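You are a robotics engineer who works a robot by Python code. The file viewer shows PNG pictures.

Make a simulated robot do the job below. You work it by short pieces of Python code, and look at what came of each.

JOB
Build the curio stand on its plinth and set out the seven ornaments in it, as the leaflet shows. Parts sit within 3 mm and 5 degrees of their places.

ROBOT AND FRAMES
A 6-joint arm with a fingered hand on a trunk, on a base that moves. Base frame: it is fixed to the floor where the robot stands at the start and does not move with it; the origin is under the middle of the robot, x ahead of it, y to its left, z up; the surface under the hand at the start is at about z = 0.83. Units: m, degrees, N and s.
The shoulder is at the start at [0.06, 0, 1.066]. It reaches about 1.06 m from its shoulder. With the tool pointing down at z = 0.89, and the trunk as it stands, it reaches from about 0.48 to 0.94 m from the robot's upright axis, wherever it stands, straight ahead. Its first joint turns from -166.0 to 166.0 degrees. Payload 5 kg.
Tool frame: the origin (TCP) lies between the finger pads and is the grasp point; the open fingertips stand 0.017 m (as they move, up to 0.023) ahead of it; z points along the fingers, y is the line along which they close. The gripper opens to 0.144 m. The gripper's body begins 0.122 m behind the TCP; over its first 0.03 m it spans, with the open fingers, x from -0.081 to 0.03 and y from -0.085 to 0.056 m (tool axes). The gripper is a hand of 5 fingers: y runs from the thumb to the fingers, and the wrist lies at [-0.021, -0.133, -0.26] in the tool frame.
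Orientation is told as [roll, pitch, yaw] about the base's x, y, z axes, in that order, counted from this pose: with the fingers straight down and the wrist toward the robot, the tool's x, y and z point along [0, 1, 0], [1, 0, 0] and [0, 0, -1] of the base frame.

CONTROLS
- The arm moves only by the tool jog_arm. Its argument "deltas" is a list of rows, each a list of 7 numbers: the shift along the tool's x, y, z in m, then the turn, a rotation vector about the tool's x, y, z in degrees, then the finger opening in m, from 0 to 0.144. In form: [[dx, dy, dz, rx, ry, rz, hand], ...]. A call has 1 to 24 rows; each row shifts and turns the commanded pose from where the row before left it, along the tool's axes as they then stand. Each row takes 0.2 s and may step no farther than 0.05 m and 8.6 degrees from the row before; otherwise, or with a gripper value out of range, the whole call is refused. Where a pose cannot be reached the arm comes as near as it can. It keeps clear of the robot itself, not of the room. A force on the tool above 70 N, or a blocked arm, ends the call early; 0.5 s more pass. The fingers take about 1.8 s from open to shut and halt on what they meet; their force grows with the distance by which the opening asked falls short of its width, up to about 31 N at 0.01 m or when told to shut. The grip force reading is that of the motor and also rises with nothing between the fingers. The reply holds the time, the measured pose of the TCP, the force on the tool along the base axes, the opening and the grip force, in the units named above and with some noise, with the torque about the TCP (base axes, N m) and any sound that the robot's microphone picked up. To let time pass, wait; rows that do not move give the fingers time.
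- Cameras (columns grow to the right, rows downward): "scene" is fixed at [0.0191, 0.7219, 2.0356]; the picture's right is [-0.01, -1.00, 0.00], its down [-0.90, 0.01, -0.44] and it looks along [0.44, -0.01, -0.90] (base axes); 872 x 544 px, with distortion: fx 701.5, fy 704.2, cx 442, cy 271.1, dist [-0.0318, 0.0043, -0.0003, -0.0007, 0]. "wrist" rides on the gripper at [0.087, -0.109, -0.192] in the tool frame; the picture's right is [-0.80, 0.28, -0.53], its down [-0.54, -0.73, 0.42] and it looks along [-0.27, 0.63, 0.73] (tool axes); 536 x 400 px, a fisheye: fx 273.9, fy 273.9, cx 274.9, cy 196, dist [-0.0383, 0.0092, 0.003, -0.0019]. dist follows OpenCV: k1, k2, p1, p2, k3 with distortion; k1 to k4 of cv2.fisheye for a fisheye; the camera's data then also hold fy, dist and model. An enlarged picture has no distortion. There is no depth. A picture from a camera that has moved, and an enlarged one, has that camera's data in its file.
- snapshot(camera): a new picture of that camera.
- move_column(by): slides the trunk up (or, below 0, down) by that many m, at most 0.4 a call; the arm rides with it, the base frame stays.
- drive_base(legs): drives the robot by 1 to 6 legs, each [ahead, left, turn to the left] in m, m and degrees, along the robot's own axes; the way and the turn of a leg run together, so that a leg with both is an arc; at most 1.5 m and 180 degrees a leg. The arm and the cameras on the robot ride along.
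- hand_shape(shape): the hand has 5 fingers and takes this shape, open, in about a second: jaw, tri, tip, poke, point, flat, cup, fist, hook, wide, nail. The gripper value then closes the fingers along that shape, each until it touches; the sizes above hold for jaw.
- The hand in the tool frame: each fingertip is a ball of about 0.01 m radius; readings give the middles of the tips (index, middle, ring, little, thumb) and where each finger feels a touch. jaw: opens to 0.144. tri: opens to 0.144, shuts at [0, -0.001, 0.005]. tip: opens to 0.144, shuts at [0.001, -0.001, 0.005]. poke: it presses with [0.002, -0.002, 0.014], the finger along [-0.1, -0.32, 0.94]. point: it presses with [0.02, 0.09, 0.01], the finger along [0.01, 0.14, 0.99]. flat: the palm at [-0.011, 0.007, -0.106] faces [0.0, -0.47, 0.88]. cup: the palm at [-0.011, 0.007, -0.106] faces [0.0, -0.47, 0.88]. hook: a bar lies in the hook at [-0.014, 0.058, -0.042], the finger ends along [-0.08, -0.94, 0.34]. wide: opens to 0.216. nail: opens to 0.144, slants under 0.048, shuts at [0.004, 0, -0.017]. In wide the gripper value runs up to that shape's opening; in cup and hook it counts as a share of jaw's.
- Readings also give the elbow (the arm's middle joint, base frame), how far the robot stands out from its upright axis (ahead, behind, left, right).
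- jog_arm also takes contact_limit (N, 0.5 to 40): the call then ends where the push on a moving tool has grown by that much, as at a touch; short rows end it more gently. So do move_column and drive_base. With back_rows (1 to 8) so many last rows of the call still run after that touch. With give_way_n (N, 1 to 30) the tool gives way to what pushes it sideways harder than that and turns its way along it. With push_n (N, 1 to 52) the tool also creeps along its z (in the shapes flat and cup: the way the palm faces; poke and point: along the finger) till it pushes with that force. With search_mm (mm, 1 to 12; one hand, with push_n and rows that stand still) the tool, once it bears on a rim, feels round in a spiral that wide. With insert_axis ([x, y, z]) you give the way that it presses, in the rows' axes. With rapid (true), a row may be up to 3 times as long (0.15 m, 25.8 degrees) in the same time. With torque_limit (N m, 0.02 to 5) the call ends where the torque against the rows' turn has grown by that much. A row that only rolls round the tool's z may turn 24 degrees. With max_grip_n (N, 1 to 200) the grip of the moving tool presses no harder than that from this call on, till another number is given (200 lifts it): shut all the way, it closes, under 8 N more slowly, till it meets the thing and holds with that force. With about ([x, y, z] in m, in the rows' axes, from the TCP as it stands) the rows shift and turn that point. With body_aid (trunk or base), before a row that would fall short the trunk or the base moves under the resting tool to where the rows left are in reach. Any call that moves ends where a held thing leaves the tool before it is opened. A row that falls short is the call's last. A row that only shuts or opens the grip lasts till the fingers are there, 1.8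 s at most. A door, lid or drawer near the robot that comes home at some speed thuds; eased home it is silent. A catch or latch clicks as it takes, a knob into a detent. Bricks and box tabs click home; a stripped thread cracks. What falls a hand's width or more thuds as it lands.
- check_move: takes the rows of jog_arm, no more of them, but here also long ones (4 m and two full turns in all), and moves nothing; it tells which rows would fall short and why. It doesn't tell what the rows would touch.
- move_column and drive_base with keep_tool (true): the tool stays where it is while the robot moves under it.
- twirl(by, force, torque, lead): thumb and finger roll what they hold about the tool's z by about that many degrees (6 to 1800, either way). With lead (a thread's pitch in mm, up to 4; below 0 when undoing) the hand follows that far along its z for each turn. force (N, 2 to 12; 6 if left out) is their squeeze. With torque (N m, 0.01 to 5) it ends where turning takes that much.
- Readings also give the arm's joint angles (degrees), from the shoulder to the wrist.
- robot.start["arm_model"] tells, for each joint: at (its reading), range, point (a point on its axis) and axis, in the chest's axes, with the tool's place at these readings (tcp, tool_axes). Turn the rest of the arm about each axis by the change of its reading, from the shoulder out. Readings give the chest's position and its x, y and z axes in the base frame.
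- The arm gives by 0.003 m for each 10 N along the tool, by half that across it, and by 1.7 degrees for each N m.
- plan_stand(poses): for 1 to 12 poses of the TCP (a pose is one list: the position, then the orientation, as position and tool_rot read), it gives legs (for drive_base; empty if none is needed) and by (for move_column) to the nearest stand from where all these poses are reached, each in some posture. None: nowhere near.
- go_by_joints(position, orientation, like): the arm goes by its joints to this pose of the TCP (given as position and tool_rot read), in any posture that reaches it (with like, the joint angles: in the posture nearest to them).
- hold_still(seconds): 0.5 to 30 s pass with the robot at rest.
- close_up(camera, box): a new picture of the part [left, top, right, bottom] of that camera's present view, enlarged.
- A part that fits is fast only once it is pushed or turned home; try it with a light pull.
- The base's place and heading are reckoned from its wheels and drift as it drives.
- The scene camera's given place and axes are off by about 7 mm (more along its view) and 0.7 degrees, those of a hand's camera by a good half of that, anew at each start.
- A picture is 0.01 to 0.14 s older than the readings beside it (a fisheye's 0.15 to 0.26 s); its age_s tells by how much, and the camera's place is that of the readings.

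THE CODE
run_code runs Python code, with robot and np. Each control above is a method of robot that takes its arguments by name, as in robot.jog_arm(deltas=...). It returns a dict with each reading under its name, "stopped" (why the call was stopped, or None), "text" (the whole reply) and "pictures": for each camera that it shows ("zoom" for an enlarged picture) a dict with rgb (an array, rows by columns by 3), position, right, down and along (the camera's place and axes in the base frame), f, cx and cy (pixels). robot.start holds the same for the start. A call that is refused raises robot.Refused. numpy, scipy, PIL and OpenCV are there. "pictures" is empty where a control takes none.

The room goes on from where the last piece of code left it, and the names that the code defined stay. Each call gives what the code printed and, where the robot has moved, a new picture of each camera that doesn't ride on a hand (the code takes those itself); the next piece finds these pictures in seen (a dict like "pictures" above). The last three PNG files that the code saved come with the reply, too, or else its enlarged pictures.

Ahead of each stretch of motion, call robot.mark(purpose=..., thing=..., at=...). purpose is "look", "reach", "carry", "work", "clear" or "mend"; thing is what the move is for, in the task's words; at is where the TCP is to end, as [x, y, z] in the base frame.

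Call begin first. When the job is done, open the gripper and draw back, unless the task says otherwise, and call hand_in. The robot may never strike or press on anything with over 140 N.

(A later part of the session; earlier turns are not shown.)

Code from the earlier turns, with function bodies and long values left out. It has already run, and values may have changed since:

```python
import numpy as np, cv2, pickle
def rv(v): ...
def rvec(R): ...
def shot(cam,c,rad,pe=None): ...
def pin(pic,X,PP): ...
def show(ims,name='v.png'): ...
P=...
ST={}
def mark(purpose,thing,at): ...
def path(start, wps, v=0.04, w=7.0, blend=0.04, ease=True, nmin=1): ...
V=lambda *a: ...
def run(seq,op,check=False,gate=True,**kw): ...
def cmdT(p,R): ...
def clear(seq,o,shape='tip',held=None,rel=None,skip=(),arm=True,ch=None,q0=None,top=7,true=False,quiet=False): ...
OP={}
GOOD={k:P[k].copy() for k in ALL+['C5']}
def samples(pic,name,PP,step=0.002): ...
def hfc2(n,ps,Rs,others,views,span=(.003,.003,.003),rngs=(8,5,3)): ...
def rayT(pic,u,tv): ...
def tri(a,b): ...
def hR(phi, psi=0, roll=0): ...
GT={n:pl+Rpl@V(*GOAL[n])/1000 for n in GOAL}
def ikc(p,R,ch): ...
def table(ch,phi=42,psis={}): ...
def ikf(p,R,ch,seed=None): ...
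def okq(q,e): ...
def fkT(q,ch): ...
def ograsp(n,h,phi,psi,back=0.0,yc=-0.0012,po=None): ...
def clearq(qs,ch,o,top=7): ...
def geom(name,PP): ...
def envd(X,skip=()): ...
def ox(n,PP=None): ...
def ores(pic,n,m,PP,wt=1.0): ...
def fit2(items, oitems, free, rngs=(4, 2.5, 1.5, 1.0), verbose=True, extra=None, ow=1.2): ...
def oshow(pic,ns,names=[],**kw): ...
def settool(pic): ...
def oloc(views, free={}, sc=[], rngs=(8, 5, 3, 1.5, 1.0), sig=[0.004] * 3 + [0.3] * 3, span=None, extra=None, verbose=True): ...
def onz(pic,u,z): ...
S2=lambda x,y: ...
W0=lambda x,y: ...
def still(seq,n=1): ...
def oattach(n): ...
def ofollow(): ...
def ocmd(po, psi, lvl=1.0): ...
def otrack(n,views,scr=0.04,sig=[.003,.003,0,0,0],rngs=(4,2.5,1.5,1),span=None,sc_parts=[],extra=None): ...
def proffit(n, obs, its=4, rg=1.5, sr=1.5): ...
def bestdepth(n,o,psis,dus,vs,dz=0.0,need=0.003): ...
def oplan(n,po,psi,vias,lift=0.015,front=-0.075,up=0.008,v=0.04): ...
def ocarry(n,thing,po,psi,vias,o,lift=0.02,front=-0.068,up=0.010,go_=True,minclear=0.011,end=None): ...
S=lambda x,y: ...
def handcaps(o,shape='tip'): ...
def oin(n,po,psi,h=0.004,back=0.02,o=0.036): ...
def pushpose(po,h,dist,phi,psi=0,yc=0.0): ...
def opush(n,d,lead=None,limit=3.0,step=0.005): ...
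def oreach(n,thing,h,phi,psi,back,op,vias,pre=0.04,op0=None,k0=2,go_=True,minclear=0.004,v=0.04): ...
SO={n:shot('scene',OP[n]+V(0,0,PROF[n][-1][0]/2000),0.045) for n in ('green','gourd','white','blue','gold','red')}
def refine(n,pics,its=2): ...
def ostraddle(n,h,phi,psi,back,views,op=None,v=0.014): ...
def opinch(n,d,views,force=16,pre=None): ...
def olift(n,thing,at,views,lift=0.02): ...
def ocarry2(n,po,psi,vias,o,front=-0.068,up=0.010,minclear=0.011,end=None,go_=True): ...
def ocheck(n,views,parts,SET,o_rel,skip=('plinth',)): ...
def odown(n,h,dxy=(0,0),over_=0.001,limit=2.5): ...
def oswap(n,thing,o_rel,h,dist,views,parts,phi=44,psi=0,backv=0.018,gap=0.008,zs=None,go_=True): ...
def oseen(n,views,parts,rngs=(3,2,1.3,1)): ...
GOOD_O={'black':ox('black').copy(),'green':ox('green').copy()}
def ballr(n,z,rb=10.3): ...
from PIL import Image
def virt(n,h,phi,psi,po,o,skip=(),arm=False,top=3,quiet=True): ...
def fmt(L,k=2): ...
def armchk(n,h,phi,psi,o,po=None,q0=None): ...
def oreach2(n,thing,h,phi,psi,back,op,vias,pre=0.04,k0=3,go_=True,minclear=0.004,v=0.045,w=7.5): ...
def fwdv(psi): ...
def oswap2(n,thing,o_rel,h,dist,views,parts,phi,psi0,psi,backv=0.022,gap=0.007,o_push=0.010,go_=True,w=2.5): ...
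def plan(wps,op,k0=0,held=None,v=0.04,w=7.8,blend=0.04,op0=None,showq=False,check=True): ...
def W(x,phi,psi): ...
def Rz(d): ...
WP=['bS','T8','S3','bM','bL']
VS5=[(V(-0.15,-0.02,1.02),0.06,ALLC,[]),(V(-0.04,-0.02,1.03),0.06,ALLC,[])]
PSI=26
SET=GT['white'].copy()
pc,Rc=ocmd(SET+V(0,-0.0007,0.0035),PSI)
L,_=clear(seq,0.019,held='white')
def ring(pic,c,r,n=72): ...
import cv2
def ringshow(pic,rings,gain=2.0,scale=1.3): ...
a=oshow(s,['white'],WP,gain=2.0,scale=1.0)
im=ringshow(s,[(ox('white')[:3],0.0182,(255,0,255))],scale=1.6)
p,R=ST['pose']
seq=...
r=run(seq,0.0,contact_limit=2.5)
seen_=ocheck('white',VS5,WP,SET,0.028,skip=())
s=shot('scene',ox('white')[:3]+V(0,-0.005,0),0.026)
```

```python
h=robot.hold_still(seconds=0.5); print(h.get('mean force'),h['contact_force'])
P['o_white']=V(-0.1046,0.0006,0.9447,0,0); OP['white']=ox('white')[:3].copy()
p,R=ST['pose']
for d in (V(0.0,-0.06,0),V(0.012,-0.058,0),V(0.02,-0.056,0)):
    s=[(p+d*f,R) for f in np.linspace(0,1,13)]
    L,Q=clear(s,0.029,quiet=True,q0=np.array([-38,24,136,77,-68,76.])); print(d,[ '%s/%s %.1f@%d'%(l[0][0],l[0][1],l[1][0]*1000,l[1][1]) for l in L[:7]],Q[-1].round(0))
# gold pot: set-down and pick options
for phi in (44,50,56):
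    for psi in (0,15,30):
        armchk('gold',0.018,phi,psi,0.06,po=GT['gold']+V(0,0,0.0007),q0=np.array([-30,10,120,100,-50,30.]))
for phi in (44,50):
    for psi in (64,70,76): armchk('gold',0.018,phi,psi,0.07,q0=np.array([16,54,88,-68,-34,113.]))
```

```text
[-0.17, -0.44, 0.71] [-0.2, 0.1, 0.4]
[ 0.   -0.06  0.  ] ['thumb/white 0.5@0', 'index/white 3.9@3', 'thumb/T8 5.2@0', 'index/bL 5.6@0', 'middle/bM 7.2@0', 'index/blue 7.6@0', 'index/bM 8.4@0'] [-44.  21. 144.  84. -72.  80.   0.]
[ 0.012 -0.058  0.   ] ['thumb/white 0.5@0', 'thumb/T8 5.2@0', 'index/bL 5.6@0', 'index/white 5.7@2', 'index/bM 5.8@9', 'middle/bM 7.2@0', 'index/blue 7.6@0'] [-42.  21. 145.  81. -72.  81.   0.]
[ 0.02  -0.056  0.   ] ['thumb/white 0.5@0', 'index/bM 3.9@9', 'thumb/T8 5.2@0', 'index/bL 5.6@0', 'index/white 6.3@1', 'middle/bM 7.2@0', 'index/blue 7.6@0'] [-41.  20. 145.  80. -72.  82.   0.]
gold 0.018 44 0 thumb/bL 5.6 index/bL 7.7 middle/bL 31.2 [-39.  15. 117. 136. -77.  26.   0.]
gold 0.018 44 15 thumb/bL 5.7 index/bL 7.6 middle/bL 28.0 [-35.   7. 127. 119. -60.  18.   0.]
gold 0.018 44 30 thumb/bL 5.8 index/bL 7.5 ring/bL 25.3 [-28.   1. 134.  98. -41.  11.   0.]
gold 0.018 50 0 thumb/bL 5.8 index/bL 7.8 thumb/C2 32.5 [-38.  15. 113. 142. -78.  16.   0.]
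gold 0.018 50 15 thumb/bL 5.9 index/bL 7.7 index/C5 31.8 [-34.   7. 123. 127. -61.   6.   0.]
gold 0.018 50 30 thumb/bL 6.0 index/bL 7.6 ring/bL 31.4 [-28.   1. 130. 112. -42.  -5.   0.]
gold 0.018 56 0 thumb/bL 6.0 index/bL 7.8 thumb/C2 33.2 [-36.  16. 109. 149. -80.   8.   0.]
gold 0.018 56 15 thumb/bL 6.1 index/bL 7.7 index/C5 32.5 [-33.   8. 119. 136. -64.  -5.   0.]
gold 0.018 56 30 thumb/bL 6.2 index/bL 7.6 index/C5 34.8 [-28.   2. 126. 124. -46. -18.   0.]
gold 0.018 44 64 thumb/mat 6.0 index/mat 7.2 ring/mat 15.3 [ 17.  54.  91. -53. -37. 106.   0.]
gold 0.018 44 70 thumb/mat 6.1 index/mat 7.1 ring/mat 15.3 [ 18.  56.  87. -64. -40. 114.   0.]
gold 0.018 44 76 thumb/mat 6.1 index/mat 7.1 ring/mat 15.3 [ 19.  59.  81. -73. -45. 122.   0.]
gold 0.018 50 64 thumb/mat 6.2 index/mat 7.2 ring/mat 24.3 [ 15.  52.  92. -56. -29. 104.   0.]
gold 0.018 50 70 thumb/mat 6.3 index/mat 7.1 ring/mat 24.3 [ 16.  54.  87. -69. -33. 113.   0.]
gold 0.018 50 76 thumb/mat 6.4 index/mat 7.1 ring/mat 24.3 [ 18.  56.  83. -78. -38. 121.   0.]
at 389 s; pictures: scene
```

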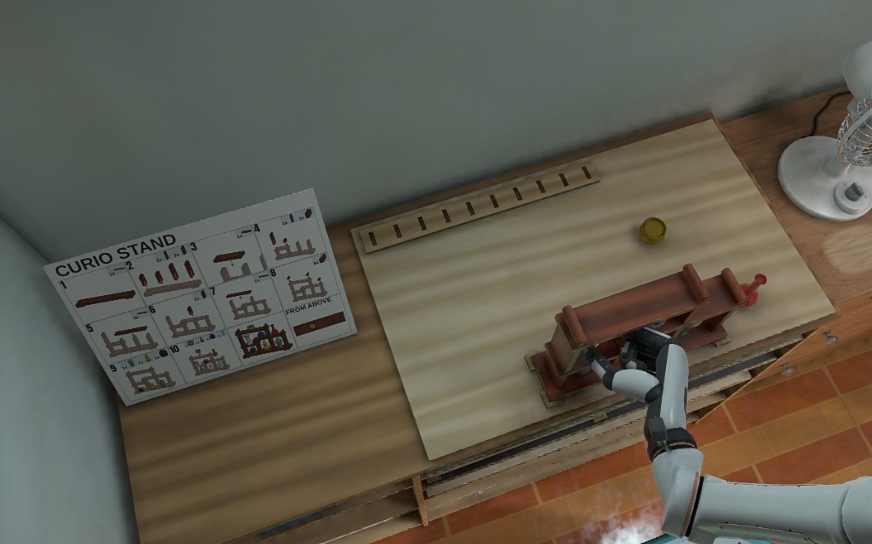

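```python
def sim(start,wps,q0,o,skip=(),v=0.035,w=6):
    s=[start]+path(start,wps,v=v,w=w,blend=0.04)
    L,Q=clear(s,o,quiet=True,q0=np.array(q0,float),skip=skip)
    return fmt(L,3),'min|q6| %.0f'%np.abs(Q[:,4]).min(),'dq %.0f'%np.abs(np.diff(Q[:,:6],axis=0)).max(),'q4max %.0f'%Q[:,2].max(),Q[-1].round(0)
GG=GT['gold']+V(0,0,0.0007)
for phi,ps0,ps1 in [(38,66,20),(40,66,25),(40,66,75),(46,68,80),(52,70,80),(52,70,90),(58,72,90),(58,72,75)]:
    a=cmdT(*ograsp('gold',0.019,phi,ps0)); b=cmdT(*ograsp('gold',0.019,phi,ps1,po=GG))
    L,Q=clear([a],0.05,quiet=True,q0=np.array([16,54,88,-68,-34,113.]),skip=('gold',))
    Rm=rv([0,0,(ps1-ps0)*0.3])@a[1]
    print(phi,ps0,ps1,'pick',fmt(L,3),sim((a[0]+V(0,0,0.02),a[1]),[(V(0.10,0.16,1.05),Rm),(b[0]+V(0.01,0.03,0.05),b[1]),(b[0]+V(0,0,0.006),b[1])],Q[-1,:6],0.05,skip=('gold',)))
for phi in (36,44,52):
    for psi in (0,20,40,60,80):
        armchk('red',0.070,phi,psi,0.04,q0=np.array([0,40,120,80 if psi<30 else -40,-40,40 if psi<30 else 100.]))
        armchk('red',0.070,phi,psi,0.03,po=GT['red'],q0=np.array([-15,10,130,100 if psi<50 else -40,-40,20 if psi<50 else 100.]))
```

```text
38 66 20 pick thumb/mat 6.8 ring/mat 7.2 index/mat 8.1 ('ring/C5 -0.4 thumb/bL 12.5 thumb/C5 14.3', 'min|q6| 20', 'dq 17', 'q4max 133', array([-34.,   4., 133., 104., -55.,  28.,   0.]))
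40 66 25 pick thumb/mat 6.9 index/mat 8.1 ring/mat 10.2 ('ring/C5 3.9 thumb/bL 12.6 index/bL 14.5', 'min|q6| 17', 'dq 18', 'q4max 135', array([-31.,   2., 135.,  99., -48.,  22.,   0.]))
40 66 75 pick thumb/mat 6.9 index/mat 8.1 ring/mat 10.2 ('ring/C5 -3.7 thumb/C5 10.8 thumb/bL 13.5', 'min|q6| 33', 'dq 3', 'q4max 131', array([  3.,   4., 131., -64., -34., 123.,   0.]))
46 68 80 pick thumb/mat 7.1 index/mat 8.2 ring/mat 19.3 ('ring/C5 4.9 thumb/C5 12.4 thumb/bL 13.8', 'min|q6| 32', 'dq 3', 'q4max 127', array([  2.,   5., 127., -81., -32., 133.,   0.]))
52 70 80 pick thumb/mat 7.3 index/mat 8.2 ring/mat 28.3 ('thumb/C5 13.9 thumb/bL 14.0 ring/C5 14.2', 'min|q6| 26', 'dq 4', 'q4max 125', array([ -0.,   3., 125., -95., -26., 142.,   0.]))
52 70 90 pick thumb/mat 7.3 index/mat 8.2 ring/mat 28.3 ('thumb/C5 14.0 thumb/bL 14.1 ring/C5 14.9', 'min|q6| 31', 'dq 3', 'q4max 120', array([  3.,   7., 120., -97., -38., 142.,   0.]))
58 72 90 pick thumb/mat 7.6 index/mat 8.2 ring/mat 37.0 ('thumb/bL 14.4 index/bL 15.0 thumb/C5 15.1', 'min|q6| 25', 'dq 3', 'q4max 119', array([   0.,    6.,  119., -109.,  -33.,  149.,    0.]))
58 72 75 pick thumb/mat 7.6 index/mat 8.2 ring/mat 37.0 ('thumb/bL 14.1 index/bL 14.8 thumb/C5 16.0', 'min|q6| 15', 'dq 4', 'q4max 125', array([  -5.,    1.,  125., -123.,  -15.,  167.,    0.]))
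red 0.07 36 0 thumb/bM 19.4 thumb/T4 22.1 thumb/C7 31.6 [  1.  34. 134.  64. -63.  73.   0.]
red 0.07 36 0 thumb/bL -14.8 thumb/C5 -12.2 thumb/M1 -4.5 [-22.  10. 136. 104. -63.  43.   0.]
red 0.07 36 20  [ 16.  33. 137.  24. -61.  80.   0.]
red 0.07 36 20 thumb/bL -6.3 thumb/C5 1.7 thumb/M1 4.8 [-10.   3. 145.  64. -43.  48.   0.]
red 0.07 36 40  [ 30.  35. 131. -16. -58.  89.   0.]
red 0.07 36 40 thumb/bL 5.8 thumb/M1 13.4 thumb/C5 15.0 [  7.   2. 145.   1. -34.  79.   0.]
red 0.07 36 60  [ 37.  40. 118. -51. -59. 105.   0.]
red 0.07 36 60 thumb/bL 13.1 thumb/M1 20.6 thumb/C5 24.4 [ 20.   9. 136. -49. -44. 112.   0.]
red 0.07 36 80  [ 40.  47. 101. -76. -69. 122.   0.]
red 0.07 36 80 thumb/bL 21.7 thumb/M1 29.2 index/bL 31.0 [ 26.  19. 122. -74. -60. 128.   0.]
red 0.07 44 0 thumb/bM 13.2 thumb/T4 20.2 thumb/C7 23.6 [  1.  30. 132.  71. -53.  55.   0.]
red 0.07 44 0 thumb/bL -14.4 thumb/C5 -13.1 thumb/M1 -3.5 [-21.   8. 132. 115. -60.  25.   0.]
red 0.07 44 20 thumb/bM 38.2 [ 14.  28. 136.  29. -47.  66.   0.]
red 0.07 44 20 thumb/bL -7.5 thumb/C5 -0.0 thumb/M1 5.3 [-10.   1. 141.  81. -37.  23.   0.]
red 0.07 44 40  [ 27.  30. 131. -15. -45.  81.   0.]
red 0.07 44 40 thumb/bL 5.1 thumb/M1 13.3 thumb/C5 13.6 [  4.  -1. 142.  11. -20.  60.   0.]
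red 0.07 44 60  [ 35.  35. 120. -54. -49. 100.   0.]
red 0.07 44 60 thumb/bL 13.2 thumb/M1 20.6 thumb/C5 24.2 [ 17.   5. 135. -58. -32. 112.   0.]
red 0.07 44 80  [ 37.  43. 104. -80. -61. 117.   0.]
red 0.07 44 80 thumb/bL 21.7 thumb/M1 29.2 index/bL 31.1 [ 24.  15. 122. -81. -51. 129.   0.]
red 0.07 52 0 thumb/bM 9.1 thumb/C7 18.0 thumb/T4 19.3 [  1.  28. 128.  83. -46.  34.   0.]
red 0.07 52 0 thumb/C5 -14.2 thumb/bL -12.2 thumb/M1 -2.0 [-20.   8. 127. 126. -60.   9.   0.]
red 0.07 52 20 thumb/bM 31.8 thumb/T4 38.7 [ 12.  25. 133.  39. -36.  47.   0.]
red 0.07 52 20 thumb/bL -7.5 thumb/C5 -1.7 thumb/M1 5.5 [-11.   1. 135. 102. -37.  -2.   0.]
red 0.07 52 40  [ 23.  27. 130. -11. -33.  70.   0.]
red 0.07 52 40 thumb/bL 4.0 thumb/C5 12.2 thumb/M1 13.1 [  1.  -2. 138.  52. -12.  12.   0.]
red 0.07 52 60  [ 31.  31. 121. -56. -39.  95.   0.]
red 0.07 52 60 thumb/bL 13.1 thumb/M1 20.6 thumb/C5 23.5 [ 13.   3. 133. -72. -20. 119.   0.]
red 0.07 52 80  [ 35.  38. 107. -83. -52. 112.   0.]
red 0.07 52 80 thumb/bL 21.7 thumb/M1 29.2 index/bL 31.2 [ 20.  11. 122. -90. -43. 130.   0.]
at 389 s; pictures: none, as the robot has not moved
```

```python
p,R=ST['pose']
end=p+V(0.005,-0.058,0.002); Re=Rz(-3)@R
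s=[(p,R),(p,R)]+still(path((p,R),[(p+V(0.004,-0.028,0),R),(end,Re)],v=0.014,blend=0.01))
L,Q=clear(s,0.030)
ST['held']=None; mark('clear','white gu',end+ST['off'])
r=run(s,0.030)
tp=oseen('white',VS5,WP)
s_=shot('scene',GT['white']+V(0,-0.005,0),0.03)
Image.fromarray(ringshow(s_,[(GT['white'],0.0182,(255,0,255))],scale=1.2)).save('v2.png')
```

```text
CLEAR mm: thumb/white 1@0, thumb/T8 5@0, index/bL 6@0, index/white 6@3, middle/bM 7@0, index/bM 7@5, index/blue 7@0 | rows 10
   q min [-45.  21. 136.  77. -73.  76.   0.] max [-37.3  24.6 142.4  88.4 -68.   79.    0. ] end [-45.  21. 142.  88. -73.  79.   0.]
t=392.2 stop: None | p [-0.0981 -0.0603  1.0056] F [-0.6 -0.2 -0.2] open 0.0299 grip 0.0 tips [0.0002, 0.025, 0.0063] [-0.0001, -0.0271, 0.005] q [-45.3, 21.1, 0.0, 142.2, 88.5, -72.8, 79.2]
coarse pe138 [ 0.     0.    -0.001]
pe138 [ 0.0078 -0.0041 -0.0019  0.2858  0.0537  0.0854] +- [0.0003 0.0003 0.0003 0.0691 0.0364 0.078 ]
o_white [-0.1047  0.001   0.9447  0.      0.    ] +- [0.0001 0.0002 0.     0.     0.    ]
ofit [('white', 90, 96, 0.29), ('white', 24, 24, 0.09)]
tool seen [-0.094  -0.062   1.0027] off [ 0.0027 -0.0029  0.0001] [ 0.5528  0.7315 -0.0481] read-cmd [-0.0014 -0.0013  0.003 ]
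OFF [-0.0003  0.0006 -0.    ] tips [[ 0.0313 -0.0478  0.0549]
 [-0.016  -0.0696  0.0565]]
at 392 s; pictures: scene, v1.png, v2.png
```

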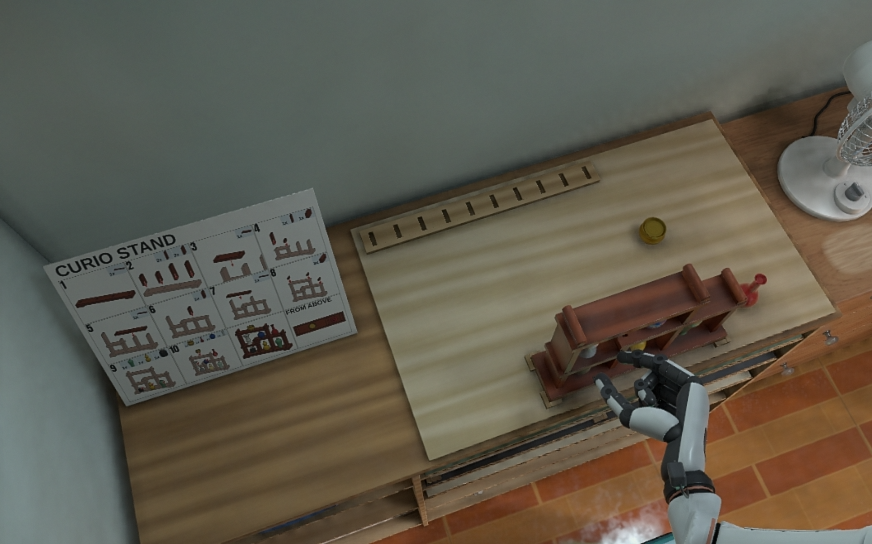

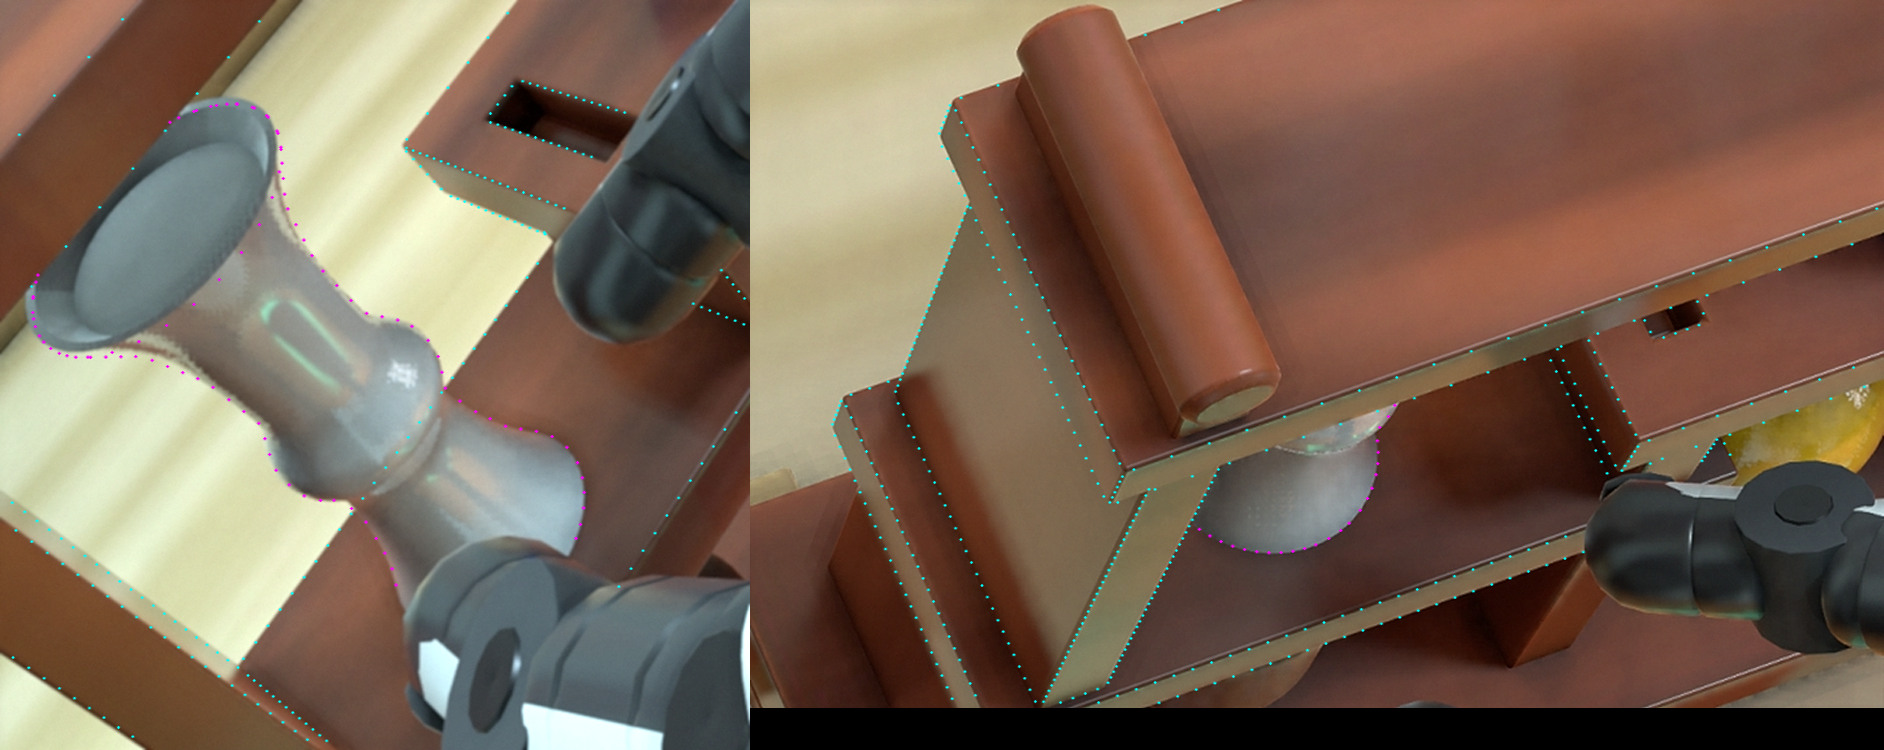

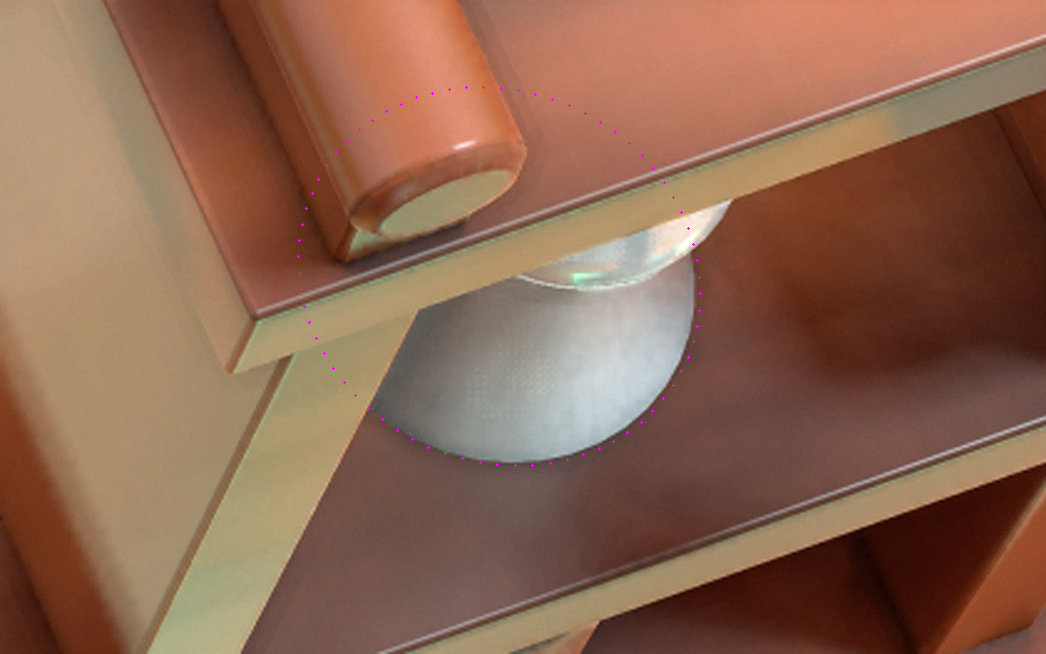

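```python
GOOD_O['white']=ox('white').copy()
p,R=ST['pose']
keepoff=(ST['off'].copy(),ST['offR'].copy())
ST['off']=V(0.004,0.0,-0.003); ST['offR']=V(0.4,0.7,-0.2)
g,Rg=ograsp('gold',0.0185,54,70); gc,Rc=cmdT(g,Rg)
wps=[W((-0.105,-0.085,1.04),24,19),W((-0.10,-0.085,1.135),22,20),W((-0.06,-0.01,1.185),22,36),W((0.03,0.12,1.165),27,62),W((0.165,0.19,1.01),46,70),(gc-Rc@V(0,0,0.045),Rc)]
ST['off'],ST['offR']=keepoff
seq,L=plan(wps,0.072,k0=3,w=7,v=0.037,showq=True)
```

```text
rows 23 0.037
CLEAR mm: index/bM 26@0, index/bL 32@2, index/white 36@0, index/S3 40@0 | rows 4
   q min [-52.   5. 143.  92. -77.  64.   0.] max [-46.6  20.2 143.9 104.8 -74.1  77.9   0. ] end [-51.   5. 144. 105. -77.  64.   0.]
CLEAR mm: index/gold 26@18, thumb/gold 29@18, index/bL 38@0 | rows 20
   q min [-51.  -9.  90. -86. -77.  50.   0.] max [ 19.2  47.6 146.  104.8 -28.5 135.8   0. ] end [ 17.  48.  90. -80. -30. 120.   0.]
max dq [ 5.4  3.5  4.2 16.5  6.8 11.6] 39
[[-51   5 144 105 -77  64]
 [-50   3 144 104 -75  61]
 [-49   0 144 103 -74  59]
 [-45  -3 145  97 -69  55]
 [-41  -6 146  90 -63  52]
 [-36  -8 146  82 -56  50]
 [-31  -9 146  73 -49  50]
 [-25  -9 145  62 -43  51]
 [-20  -9 144  50 -37  56]
 [-15  -7 142  35 -33  63]
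 [-10  -5 140  19 -30  73]
 [ -6  -3 137   3 -29  85]
 [ -2   0 134 -13 -29  96]
 [  2   3 130 -26 -30 107]
 [  5   6 126 -38 -32 116]
 [  8  10 122 -47 -35 123]
 [ 10  13 118 -54 -38 129]
 [ 11  15 116 -57 -38 130]
 [ 12  17 113 -61 -38 131]
 [ 13  20 112 -63 -39 132]
 [ 14  22 110 -66 -39 132]
 [ 15  24 107 -68 -39 133]
 [ 16  26 105 -71 -39 133]
 [ 17  28 103 -73 -39 134]
 [ 17  30 101 -76 -39 134]
 [ 18  33  98 -79 -39 135]
 [ 19  35  96 -82 -39 136]
 [ 19  37  94 -84 -38 136]
 [ 19  39  92 -86 -38 136]
 [ 19  40  91 -85 -37 134]
 [ 19  42  91 -85 -35 132]
 [ 18  43  91 -84 -34 129]
 [ 18  45  91 -83 -33 126]
 [ 18  46  91 -82 -32 124]
 [ 18  47  90 -81 -31 122]
 [ 17  47  90 -80 -30 121]
 [ 17  48  90 -80 -30 120]
 [ 17  48  90 -80 -30 120]
 [ 17  48  90 -80 -30 120]]
23 every row is in reach
fingertips at the last pose, as now bent (base frame): [[0.694, 0.286, 0.894], [0.663, 0.235, 0.946], [0.657, 0.209, 0.943], [0.655, 0.19, 0.94], [0.642, 0.286, 0.896]]
at 392 s; pictures: scene
```

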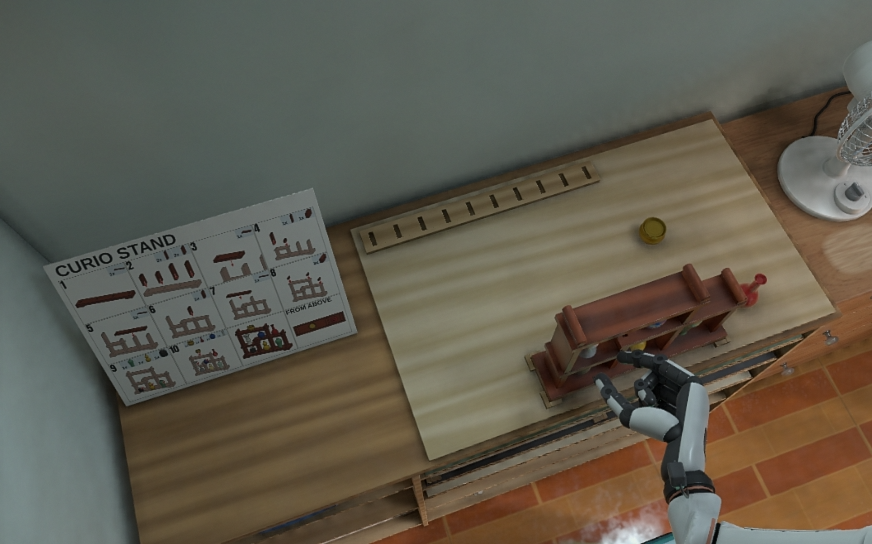

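```python
ST['off']=V(0.004,0.0,-0.003); ST['offR']=V(0.4,0.7,-0.2)
wps=[W((-0.105,-0.082,1.04),25,17),W((-0.10,-0.08,1.135),24,16),W((-0.06,-0.005,1.18),23,29),W((0.03,0.125,1.165),26,60),W((0.165,0.19,1.01),46,70),(gc-Rc@V(0,0,0.045),Rc)]
offg=(ST['off'].copy(),ST['offR'].copy()); ST['off'],ST['offR']=keepoff
seq,L=plan(wps,0.072,k0=3,w=7,v=0.037,check=False)
chk=run(seq,0.072,check=True)
assert L[0][1][0]>0.02 and len(seq)<=24
mark('reach','gold pot',g); r=run(seq,[0.030]*3+[0.072]*(len(seq)-3))
ST['off'],ST['offR']=offg
n='gold'
VG=[(V(0.0,0.37,0.85),0.08,['matk','rack'],[]),(V(0.22,0.40,0.8365),0.08,['matk'],[])]
it=oloc([(OP[n]+V(0,0,0.018),0.042,[],[n])]+VG,span=(.008,.008,.006))
show([oshow(it[0][0],[n],gain=1.2,scale=1.1),oshow(it[1][0],[n],['matk','rack'],gain=1.2,scale=1.1),oshow(it[2][0],[n],['matk','rack'],gain=1.2,scale=1.1)],'v1.png')
```

```text
rows 23 0.037
CLEAR mm: index/bM 26@0, index/bL 30@2, index/white 36@0, index/S3 40@0 | rows 4
   q min [-52.   6. 141.  93. -78.  61.   0.] max [-46.8  20.1 142.1 110.7 -74.   77.1   0. ] end [-52.   6. 141. 111. -78.  61.   0.]
CLEAR mm: index/gold 26@18, thumb/gold 29@18, index/bL 38@0 | rows 20
   q min [-52.  -6.  90. -86. -78.  46.   0.] max [ 19.2  47.6 142.1 110.7 -28.2 135.8   0. ] end [ 17.  48.  90. -80. -30. 120.   0.]
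max dq [ 5.4  3.6  4.2 17.9  6.4 12.9] 39
23 every row is in reach
fingertips at the last pose, as now bent (base frame): [[0.694, 0.286, 0.894], [0.663, 0.235, 0.946], [0.657, 0.209, 0.943], [0.655, 0.19, 0.94], [0.642, 0.286, 0.896]]
t=398.3 stop: None | p [0.1659 0.1854 0.8994] F [-1.2  0.1  0.4] open 0.0693 grip 0.1 tips [0.001, 0.0458, 0.0041] [0.0, -0.0469, 0.0043] q [17.0, 47.0, 0.0, 90.8, -79.3, -29.8, 119.9]
coarse pe139 [ 0.    -0.001 -0.001]
pe139 [ 0.0079  0.0021 -0.0018  0.2082  0.0913  0.0379] +- [0.0003 0.0003 0.0009 0.1009 0.0553 0.0521]
ofit [('gold', 122, 122, 0.08)]
tool seen [0.1712 0.186  0.8959] off [ 0.004  -0.0011 -0.0028] [ 0.2626  0.6069 -0.3424] read-cmd [-0.0012 -0.0017  0.0008]
at 398 s; pictures: scene, v1.png
```

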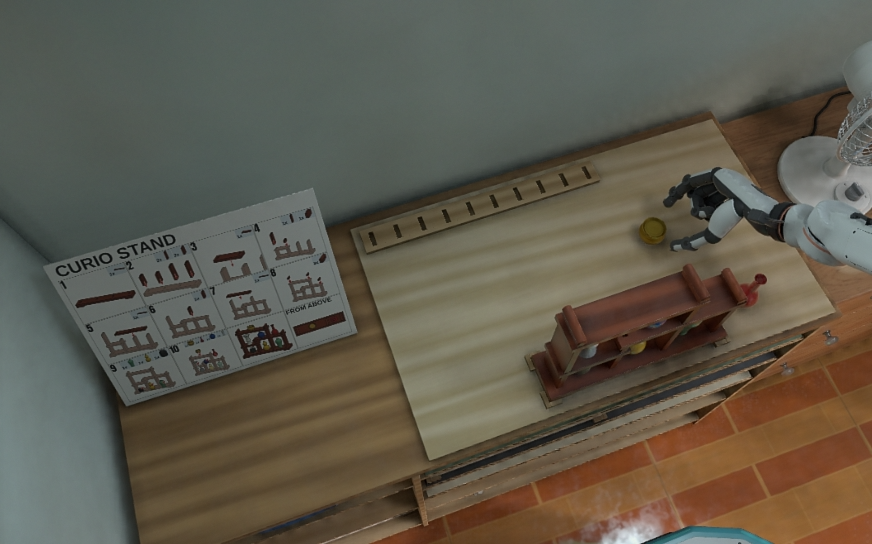

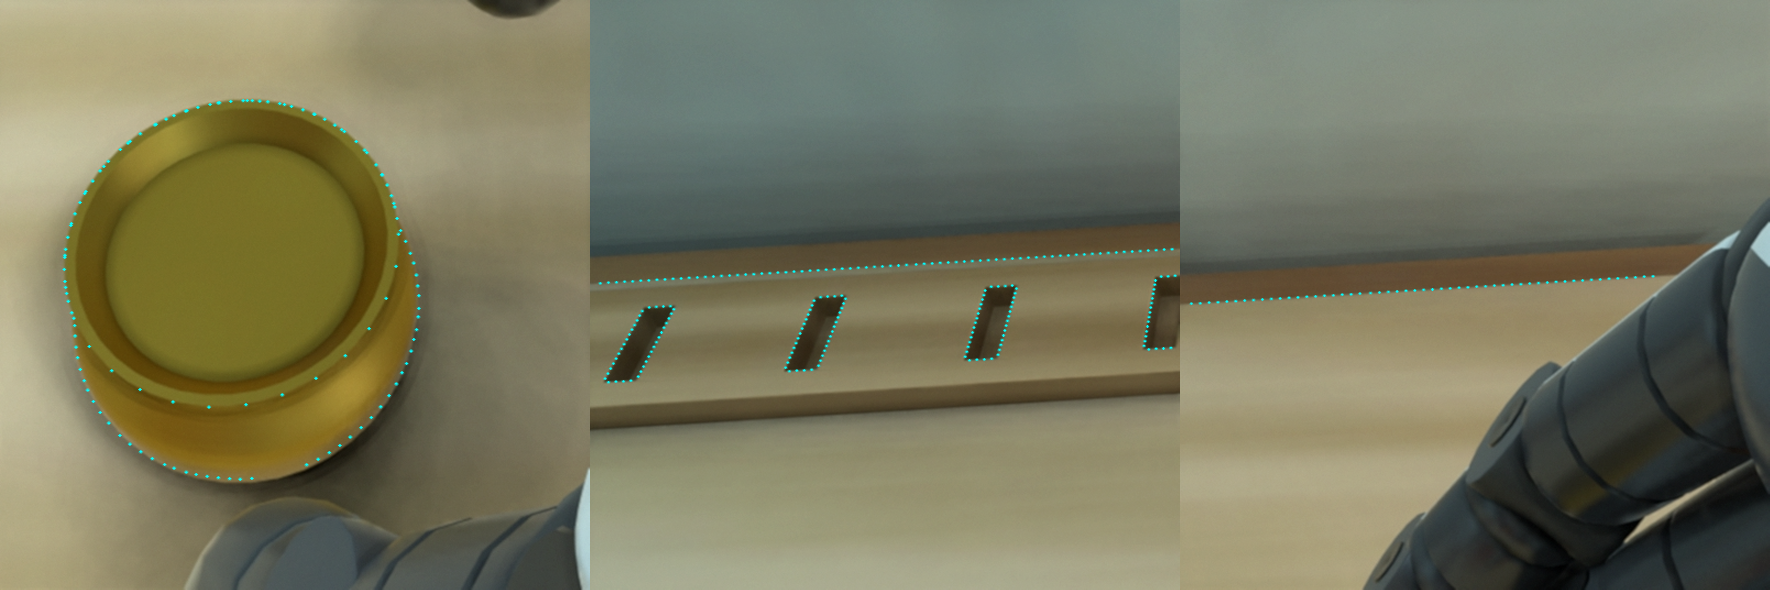

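```python
wp=it[0][0]
refine('gold',[SO['gold'],wp]); print(ox('gold'))
print([(z,round(ballr('gold',z),1)) for z in range(12,38,2)])
g,Rg=ostraddle('gold',0.0195,54,70,0.0,VG,op=0.069)
```

```text
gold [(0.0, 15.5), (4.0, 16.5), (10.19, 23.06), (16.89, 24.85), (25.06, 24.08), (30.0, 21.0), (36.33, 22.97)] 0.14260250165590568
gold [(0.0, 15.5), (4.0, 16.5), (10.62, 23.32), (17.23, 24.68), (25.05, 24.15), (30.0, 21.0), (36.31, 22.97)] 0.11763720636323252
gold [0.1426 0.1961 0.8365 0.     0.    ]
[0.1426 0.1961 0.8365 0.     0.    ]
[(12, np.float64(34.1)), (14, np.float64(34.5)), (16, np.float64(34.9)), (18, np.float64(35.0)), (20, np.float64(34.8)), (22, np.float64(34.7)), (24, np.float64(34.5)), (26, np.float64(34.4)), (28, np.float64(34.0)), (30, np.float64(33.2)), (32, np.float64(32.4)), (34, np.float64(33.0)), (36, np.float64(33.2))]
CLEAR mm: thumb/mat 8@5, thumb/gold 8@5, index/mat 9@5, middle/gold 11@5, index/gold 11@5, ring/gold 31@5, ring/mat 32@5 | rows 7
   q min [ 15.  48.  88. -79. -30. 112.   0.] max [ 17.1  52.2  90.1 -71.9 -28.6 118.7   0. ] end [ 15.  52.  88. -72. -29. 112.   0.]
t=399.8 stop: None | p [0.1418 0.1962 0.863 ] F [0.  0.4 0.2] open 0.0702 grip 0.0 tips [0.0015, 0.0453, 0.0044] [0.0004, -0.0458, 0.0042] q [14.4, 51.6, 0.0, 89.0, -71.0, -28.4, 112.0]
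pe140 [ 0.0077  0.0005 -0.0012  0.0662 -0.0122  0.1042] +- [0.0003 0.0002 0.0007 0.0971 0.0597 0.0563]
ofit [('gold', 122, 122, 0.08)]
tool seen [0.146  0.1953 0.8611] off [ 0.0032 -0.0016 -0.0015] [ 0.2903  0.4237 -0.3272] read-cmd [-0.0009 -0.0008  0.0004]
tips [[ 0.0153  0.0431  0.022 ]
 [-0.0149 -0.0429  0.0213]] corr [ 0.0008  0.0005 -0.0012]
at 400 s; pictures: scene, v1.png
```

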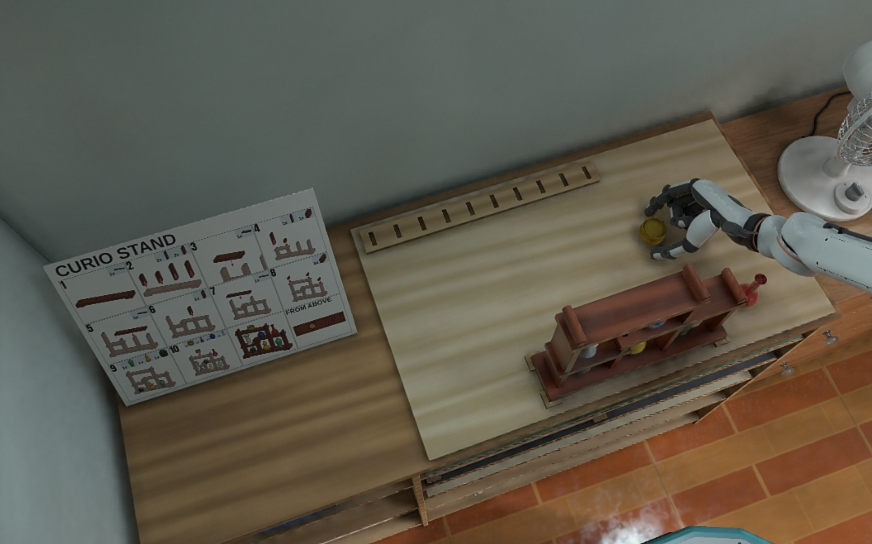

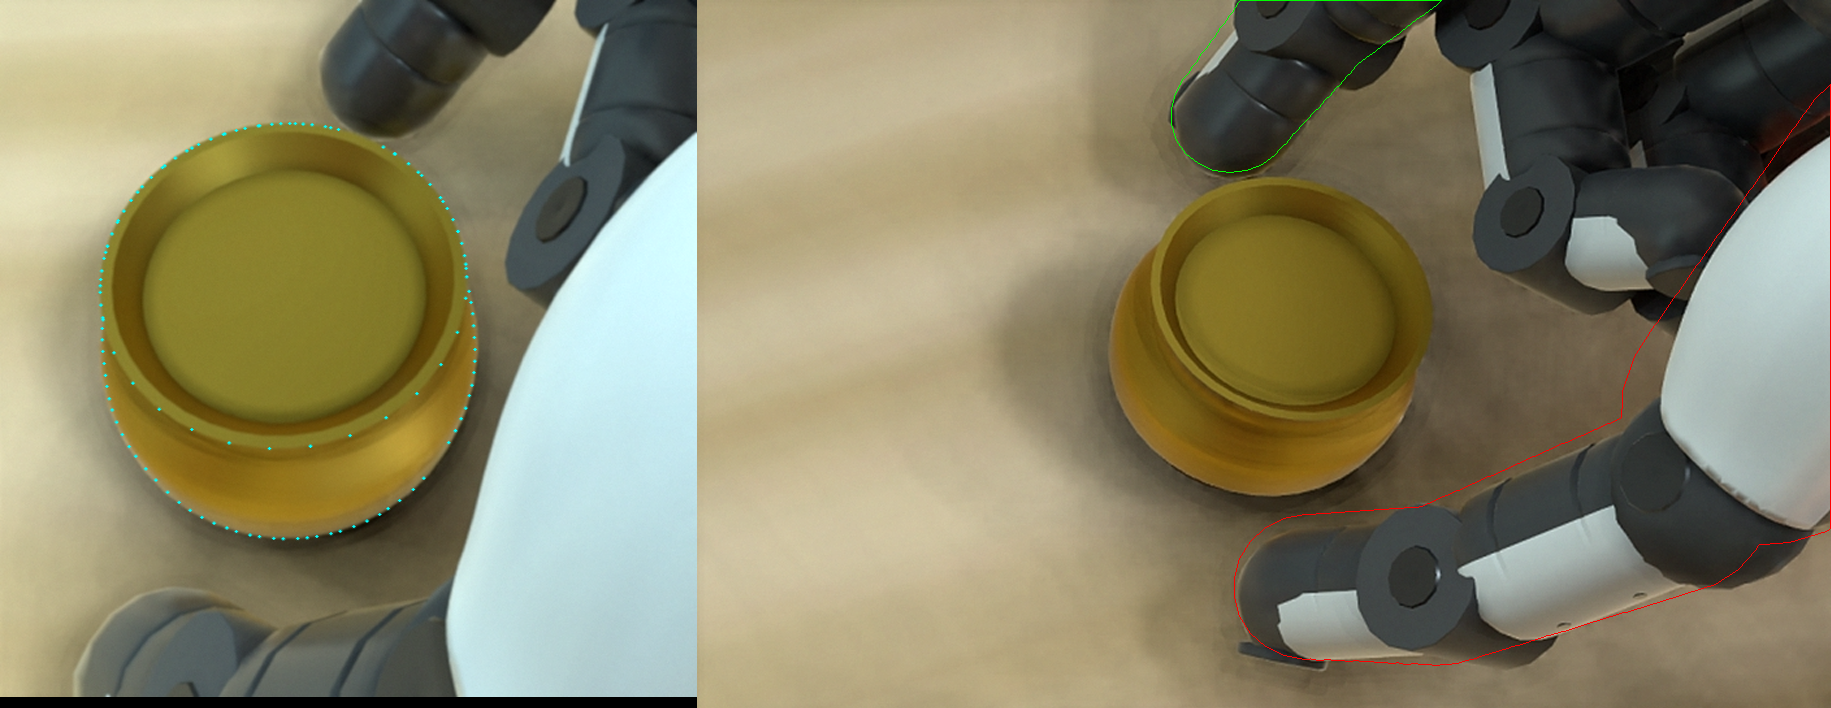

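```python
it,s1=opinch('gold',(0.0003,0.0008,-0.0012),VG,force=16,pre=0.061)
print(ST['r']['opening'],ST['r']['gripper_force'])
SET=GT['gold']+V(0,0,0.0007); 
for psi in (76,82,88):
    pc,Rc=ocmd(SET,psi); L,Q=clear([(pc,Rc)],0.058,skip=('gold',),quiet=True,q0=np.array([0,3,125,-95,-26,142.])); print(psi,fmt(L,6),Q[-1].round(0))
print(P['bL'],GOOD['bL'],P['plinth'])
```

```text
t=401.7 stop: None | p [0.1416 0.197  0.8627] F [0.1 0.8 0.3] open 0.0461 grip 16.0 tips [0.0008, 0.0318, 0.0052] [0.0004, -0.0323, 0.0043] q [14.4, 51.7, 0.0, 88.8, -71.1, -28.3, 112.1]
   > mean force: [0.21, 0.06, -0.19]
   > touch: [[0.0008, 0.0246, 0.0057], -, -, -, [-0.0016, -0.0244, 0.004]]
pe141 [ 0.0071  0.0005 -0.0029  0.158   0.0874  0.0586] +- [0.0006 0.0005 0.001  0.1281 0.0809 0.0894]
o_gold [ 0.1423  0.1953  0.8365 -1.7689  0.6987] +- [0.0004 0.0004 0.0003 0.8267 0.6932]
ofit [('gold', 83, 83, 0.12), ('gold', 89, 89, 0.16)]
tool seen [0.1451 0.1962 0.8595] off [ 0.0021 -0.0015 -0.002 ] [ 0.3234  0.4133 -0.3717] read-cmd [-0.0015 -0.0007  0.0013]
rel [-0.0116 -0.0019  0.02  ] tips [[ 0.0102  0.0321  0.0193]
 [-0.0109 -0.0284  0.0196]]
0.0461 16.0
76 thumb/bL 8.1 index/bL 11.9 ring/C5 13.4 ring/bL 31.2 palm/C5 37.3 middle/bL 37.5 [ -4.   1. 128. -91. -17. 135.   0.]
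82 thumb/bL 8.5 index/bL 12.2 ring/C5 13.5 ring/bL 31.2 palm/C5 37.0 middle/bL 37.4 [ -1.   3. 126. -93. -25. 136.   0.]
88 thumb/bL 8.7 index/bL 12.3 ring/C5 14.1 ring/bL 31.1 palm/C5 36.5 middle/bL 37.6 [  1.   6. 123. -94. -32. 136.   0.]
[-0.0505  0.0008  1.0694 -0.0157  0.0024  0.3675] [-0.0499  0.0008  1.069   0.015  -0.0553  0.3585] [-0.0004  0.0009  0.8608  0.      0.      0.2735]
at 402 s; pictures: scene, v1.png
```

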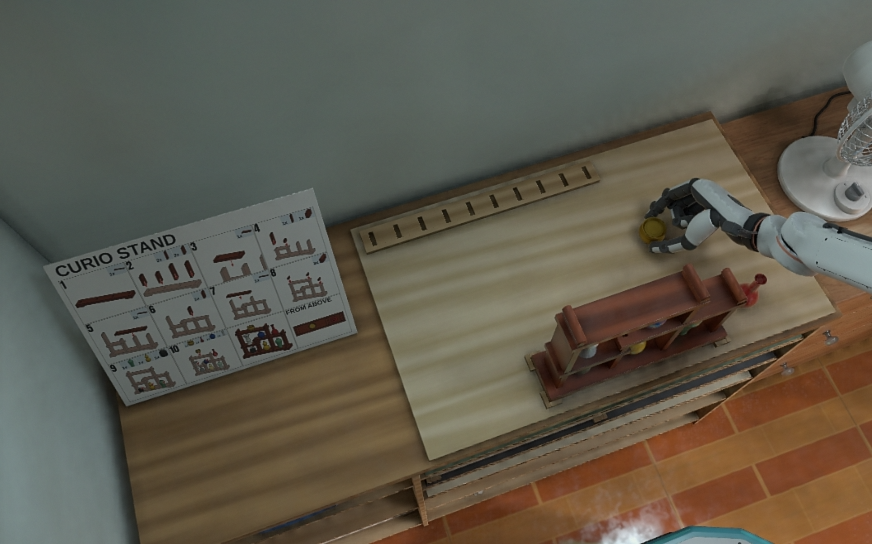

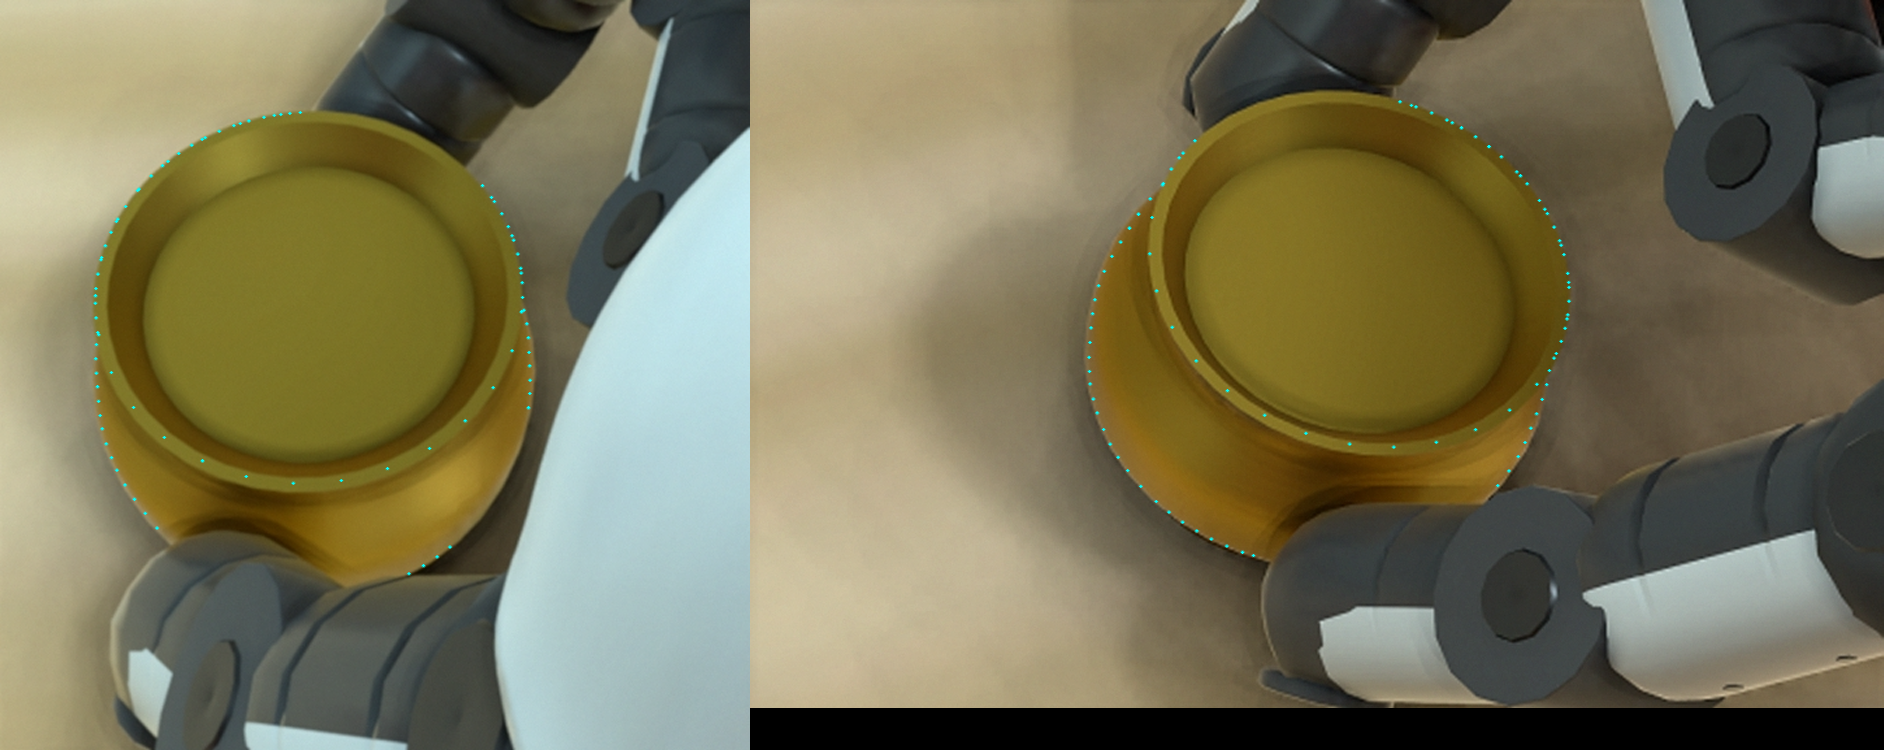

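```python
P['o_gold']=V(0.1425,0.1955,0.8365,0,0)
fit2([],[(it[0][0],['gold']),(s1,['gold'])],{'o_gold':(None,[.002,.002,0,0,0])},rngs=(1.5,1.0)); oattach('gold'); print(ST['rel'][0])
PSI=84; pc,Rc=ocmd(SET,PSI); p,R=ST['pose']
wps=[(p+V(0,0,0.035),R),(V(0.10,0.16,1.06),rv(rvec(Rc@R.T)*0.45)@R),(pc+V(0.012,0.045,0.062),Rc),(pc+V(0,0,0.016),Rc)]
seq,L=plan(wps,0.047,held='gold',v=0.032,k0=2)
```

```text
o_gold [0.1426 0.1959 0.8365 0.     0.    ] +- [0.0001 0.0001 0.     0.     0.    ]
ofit [('gold', 85, 85, 0.03), ('gold', 89, 89, 0.1)]
[-0.0116 -0.0013  0.0199]
rows 18 0.032
CLEAR mm: held/mat 9@0, thumb/mat 17@0, index/mat 18@0 | rows 3
   q min [ 14.  45.  89. -82. -28. 114.   0.] max [ 14.7  51.1  91.3 -73.3 -28.  122.8   0. ] end [ 14.  45.  91. -82. -28. 123.   0.]
CLEAR mm: held/bL 16@14, thumb/bL 24@14, index/bL 25@14, thumb/C5 26@8, ring/C5 28@14 | rows 16
   q min [  -0.    3.   91. -113.  -35.  123.    0.] max [ 14.4  44.8 122.8 -82.  -28.5 160.1   0. ] end [  -0.    3.  123. -103.  -29.  148.    0.]
max dq [1.1 1.9 2.4 2.6 1.3 2.9] 31
18 every row is in reach
fingertips at the last pose, as now bent (base frame): [[0.455, 0.439, 1.109], [0.431, 0.376, 1.164], [0.432, 0.35, 1.16], [0.436, 0.332, 1.158], [0.392, 0.423, 1.109]]
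at 402 s; pictures: scene
```

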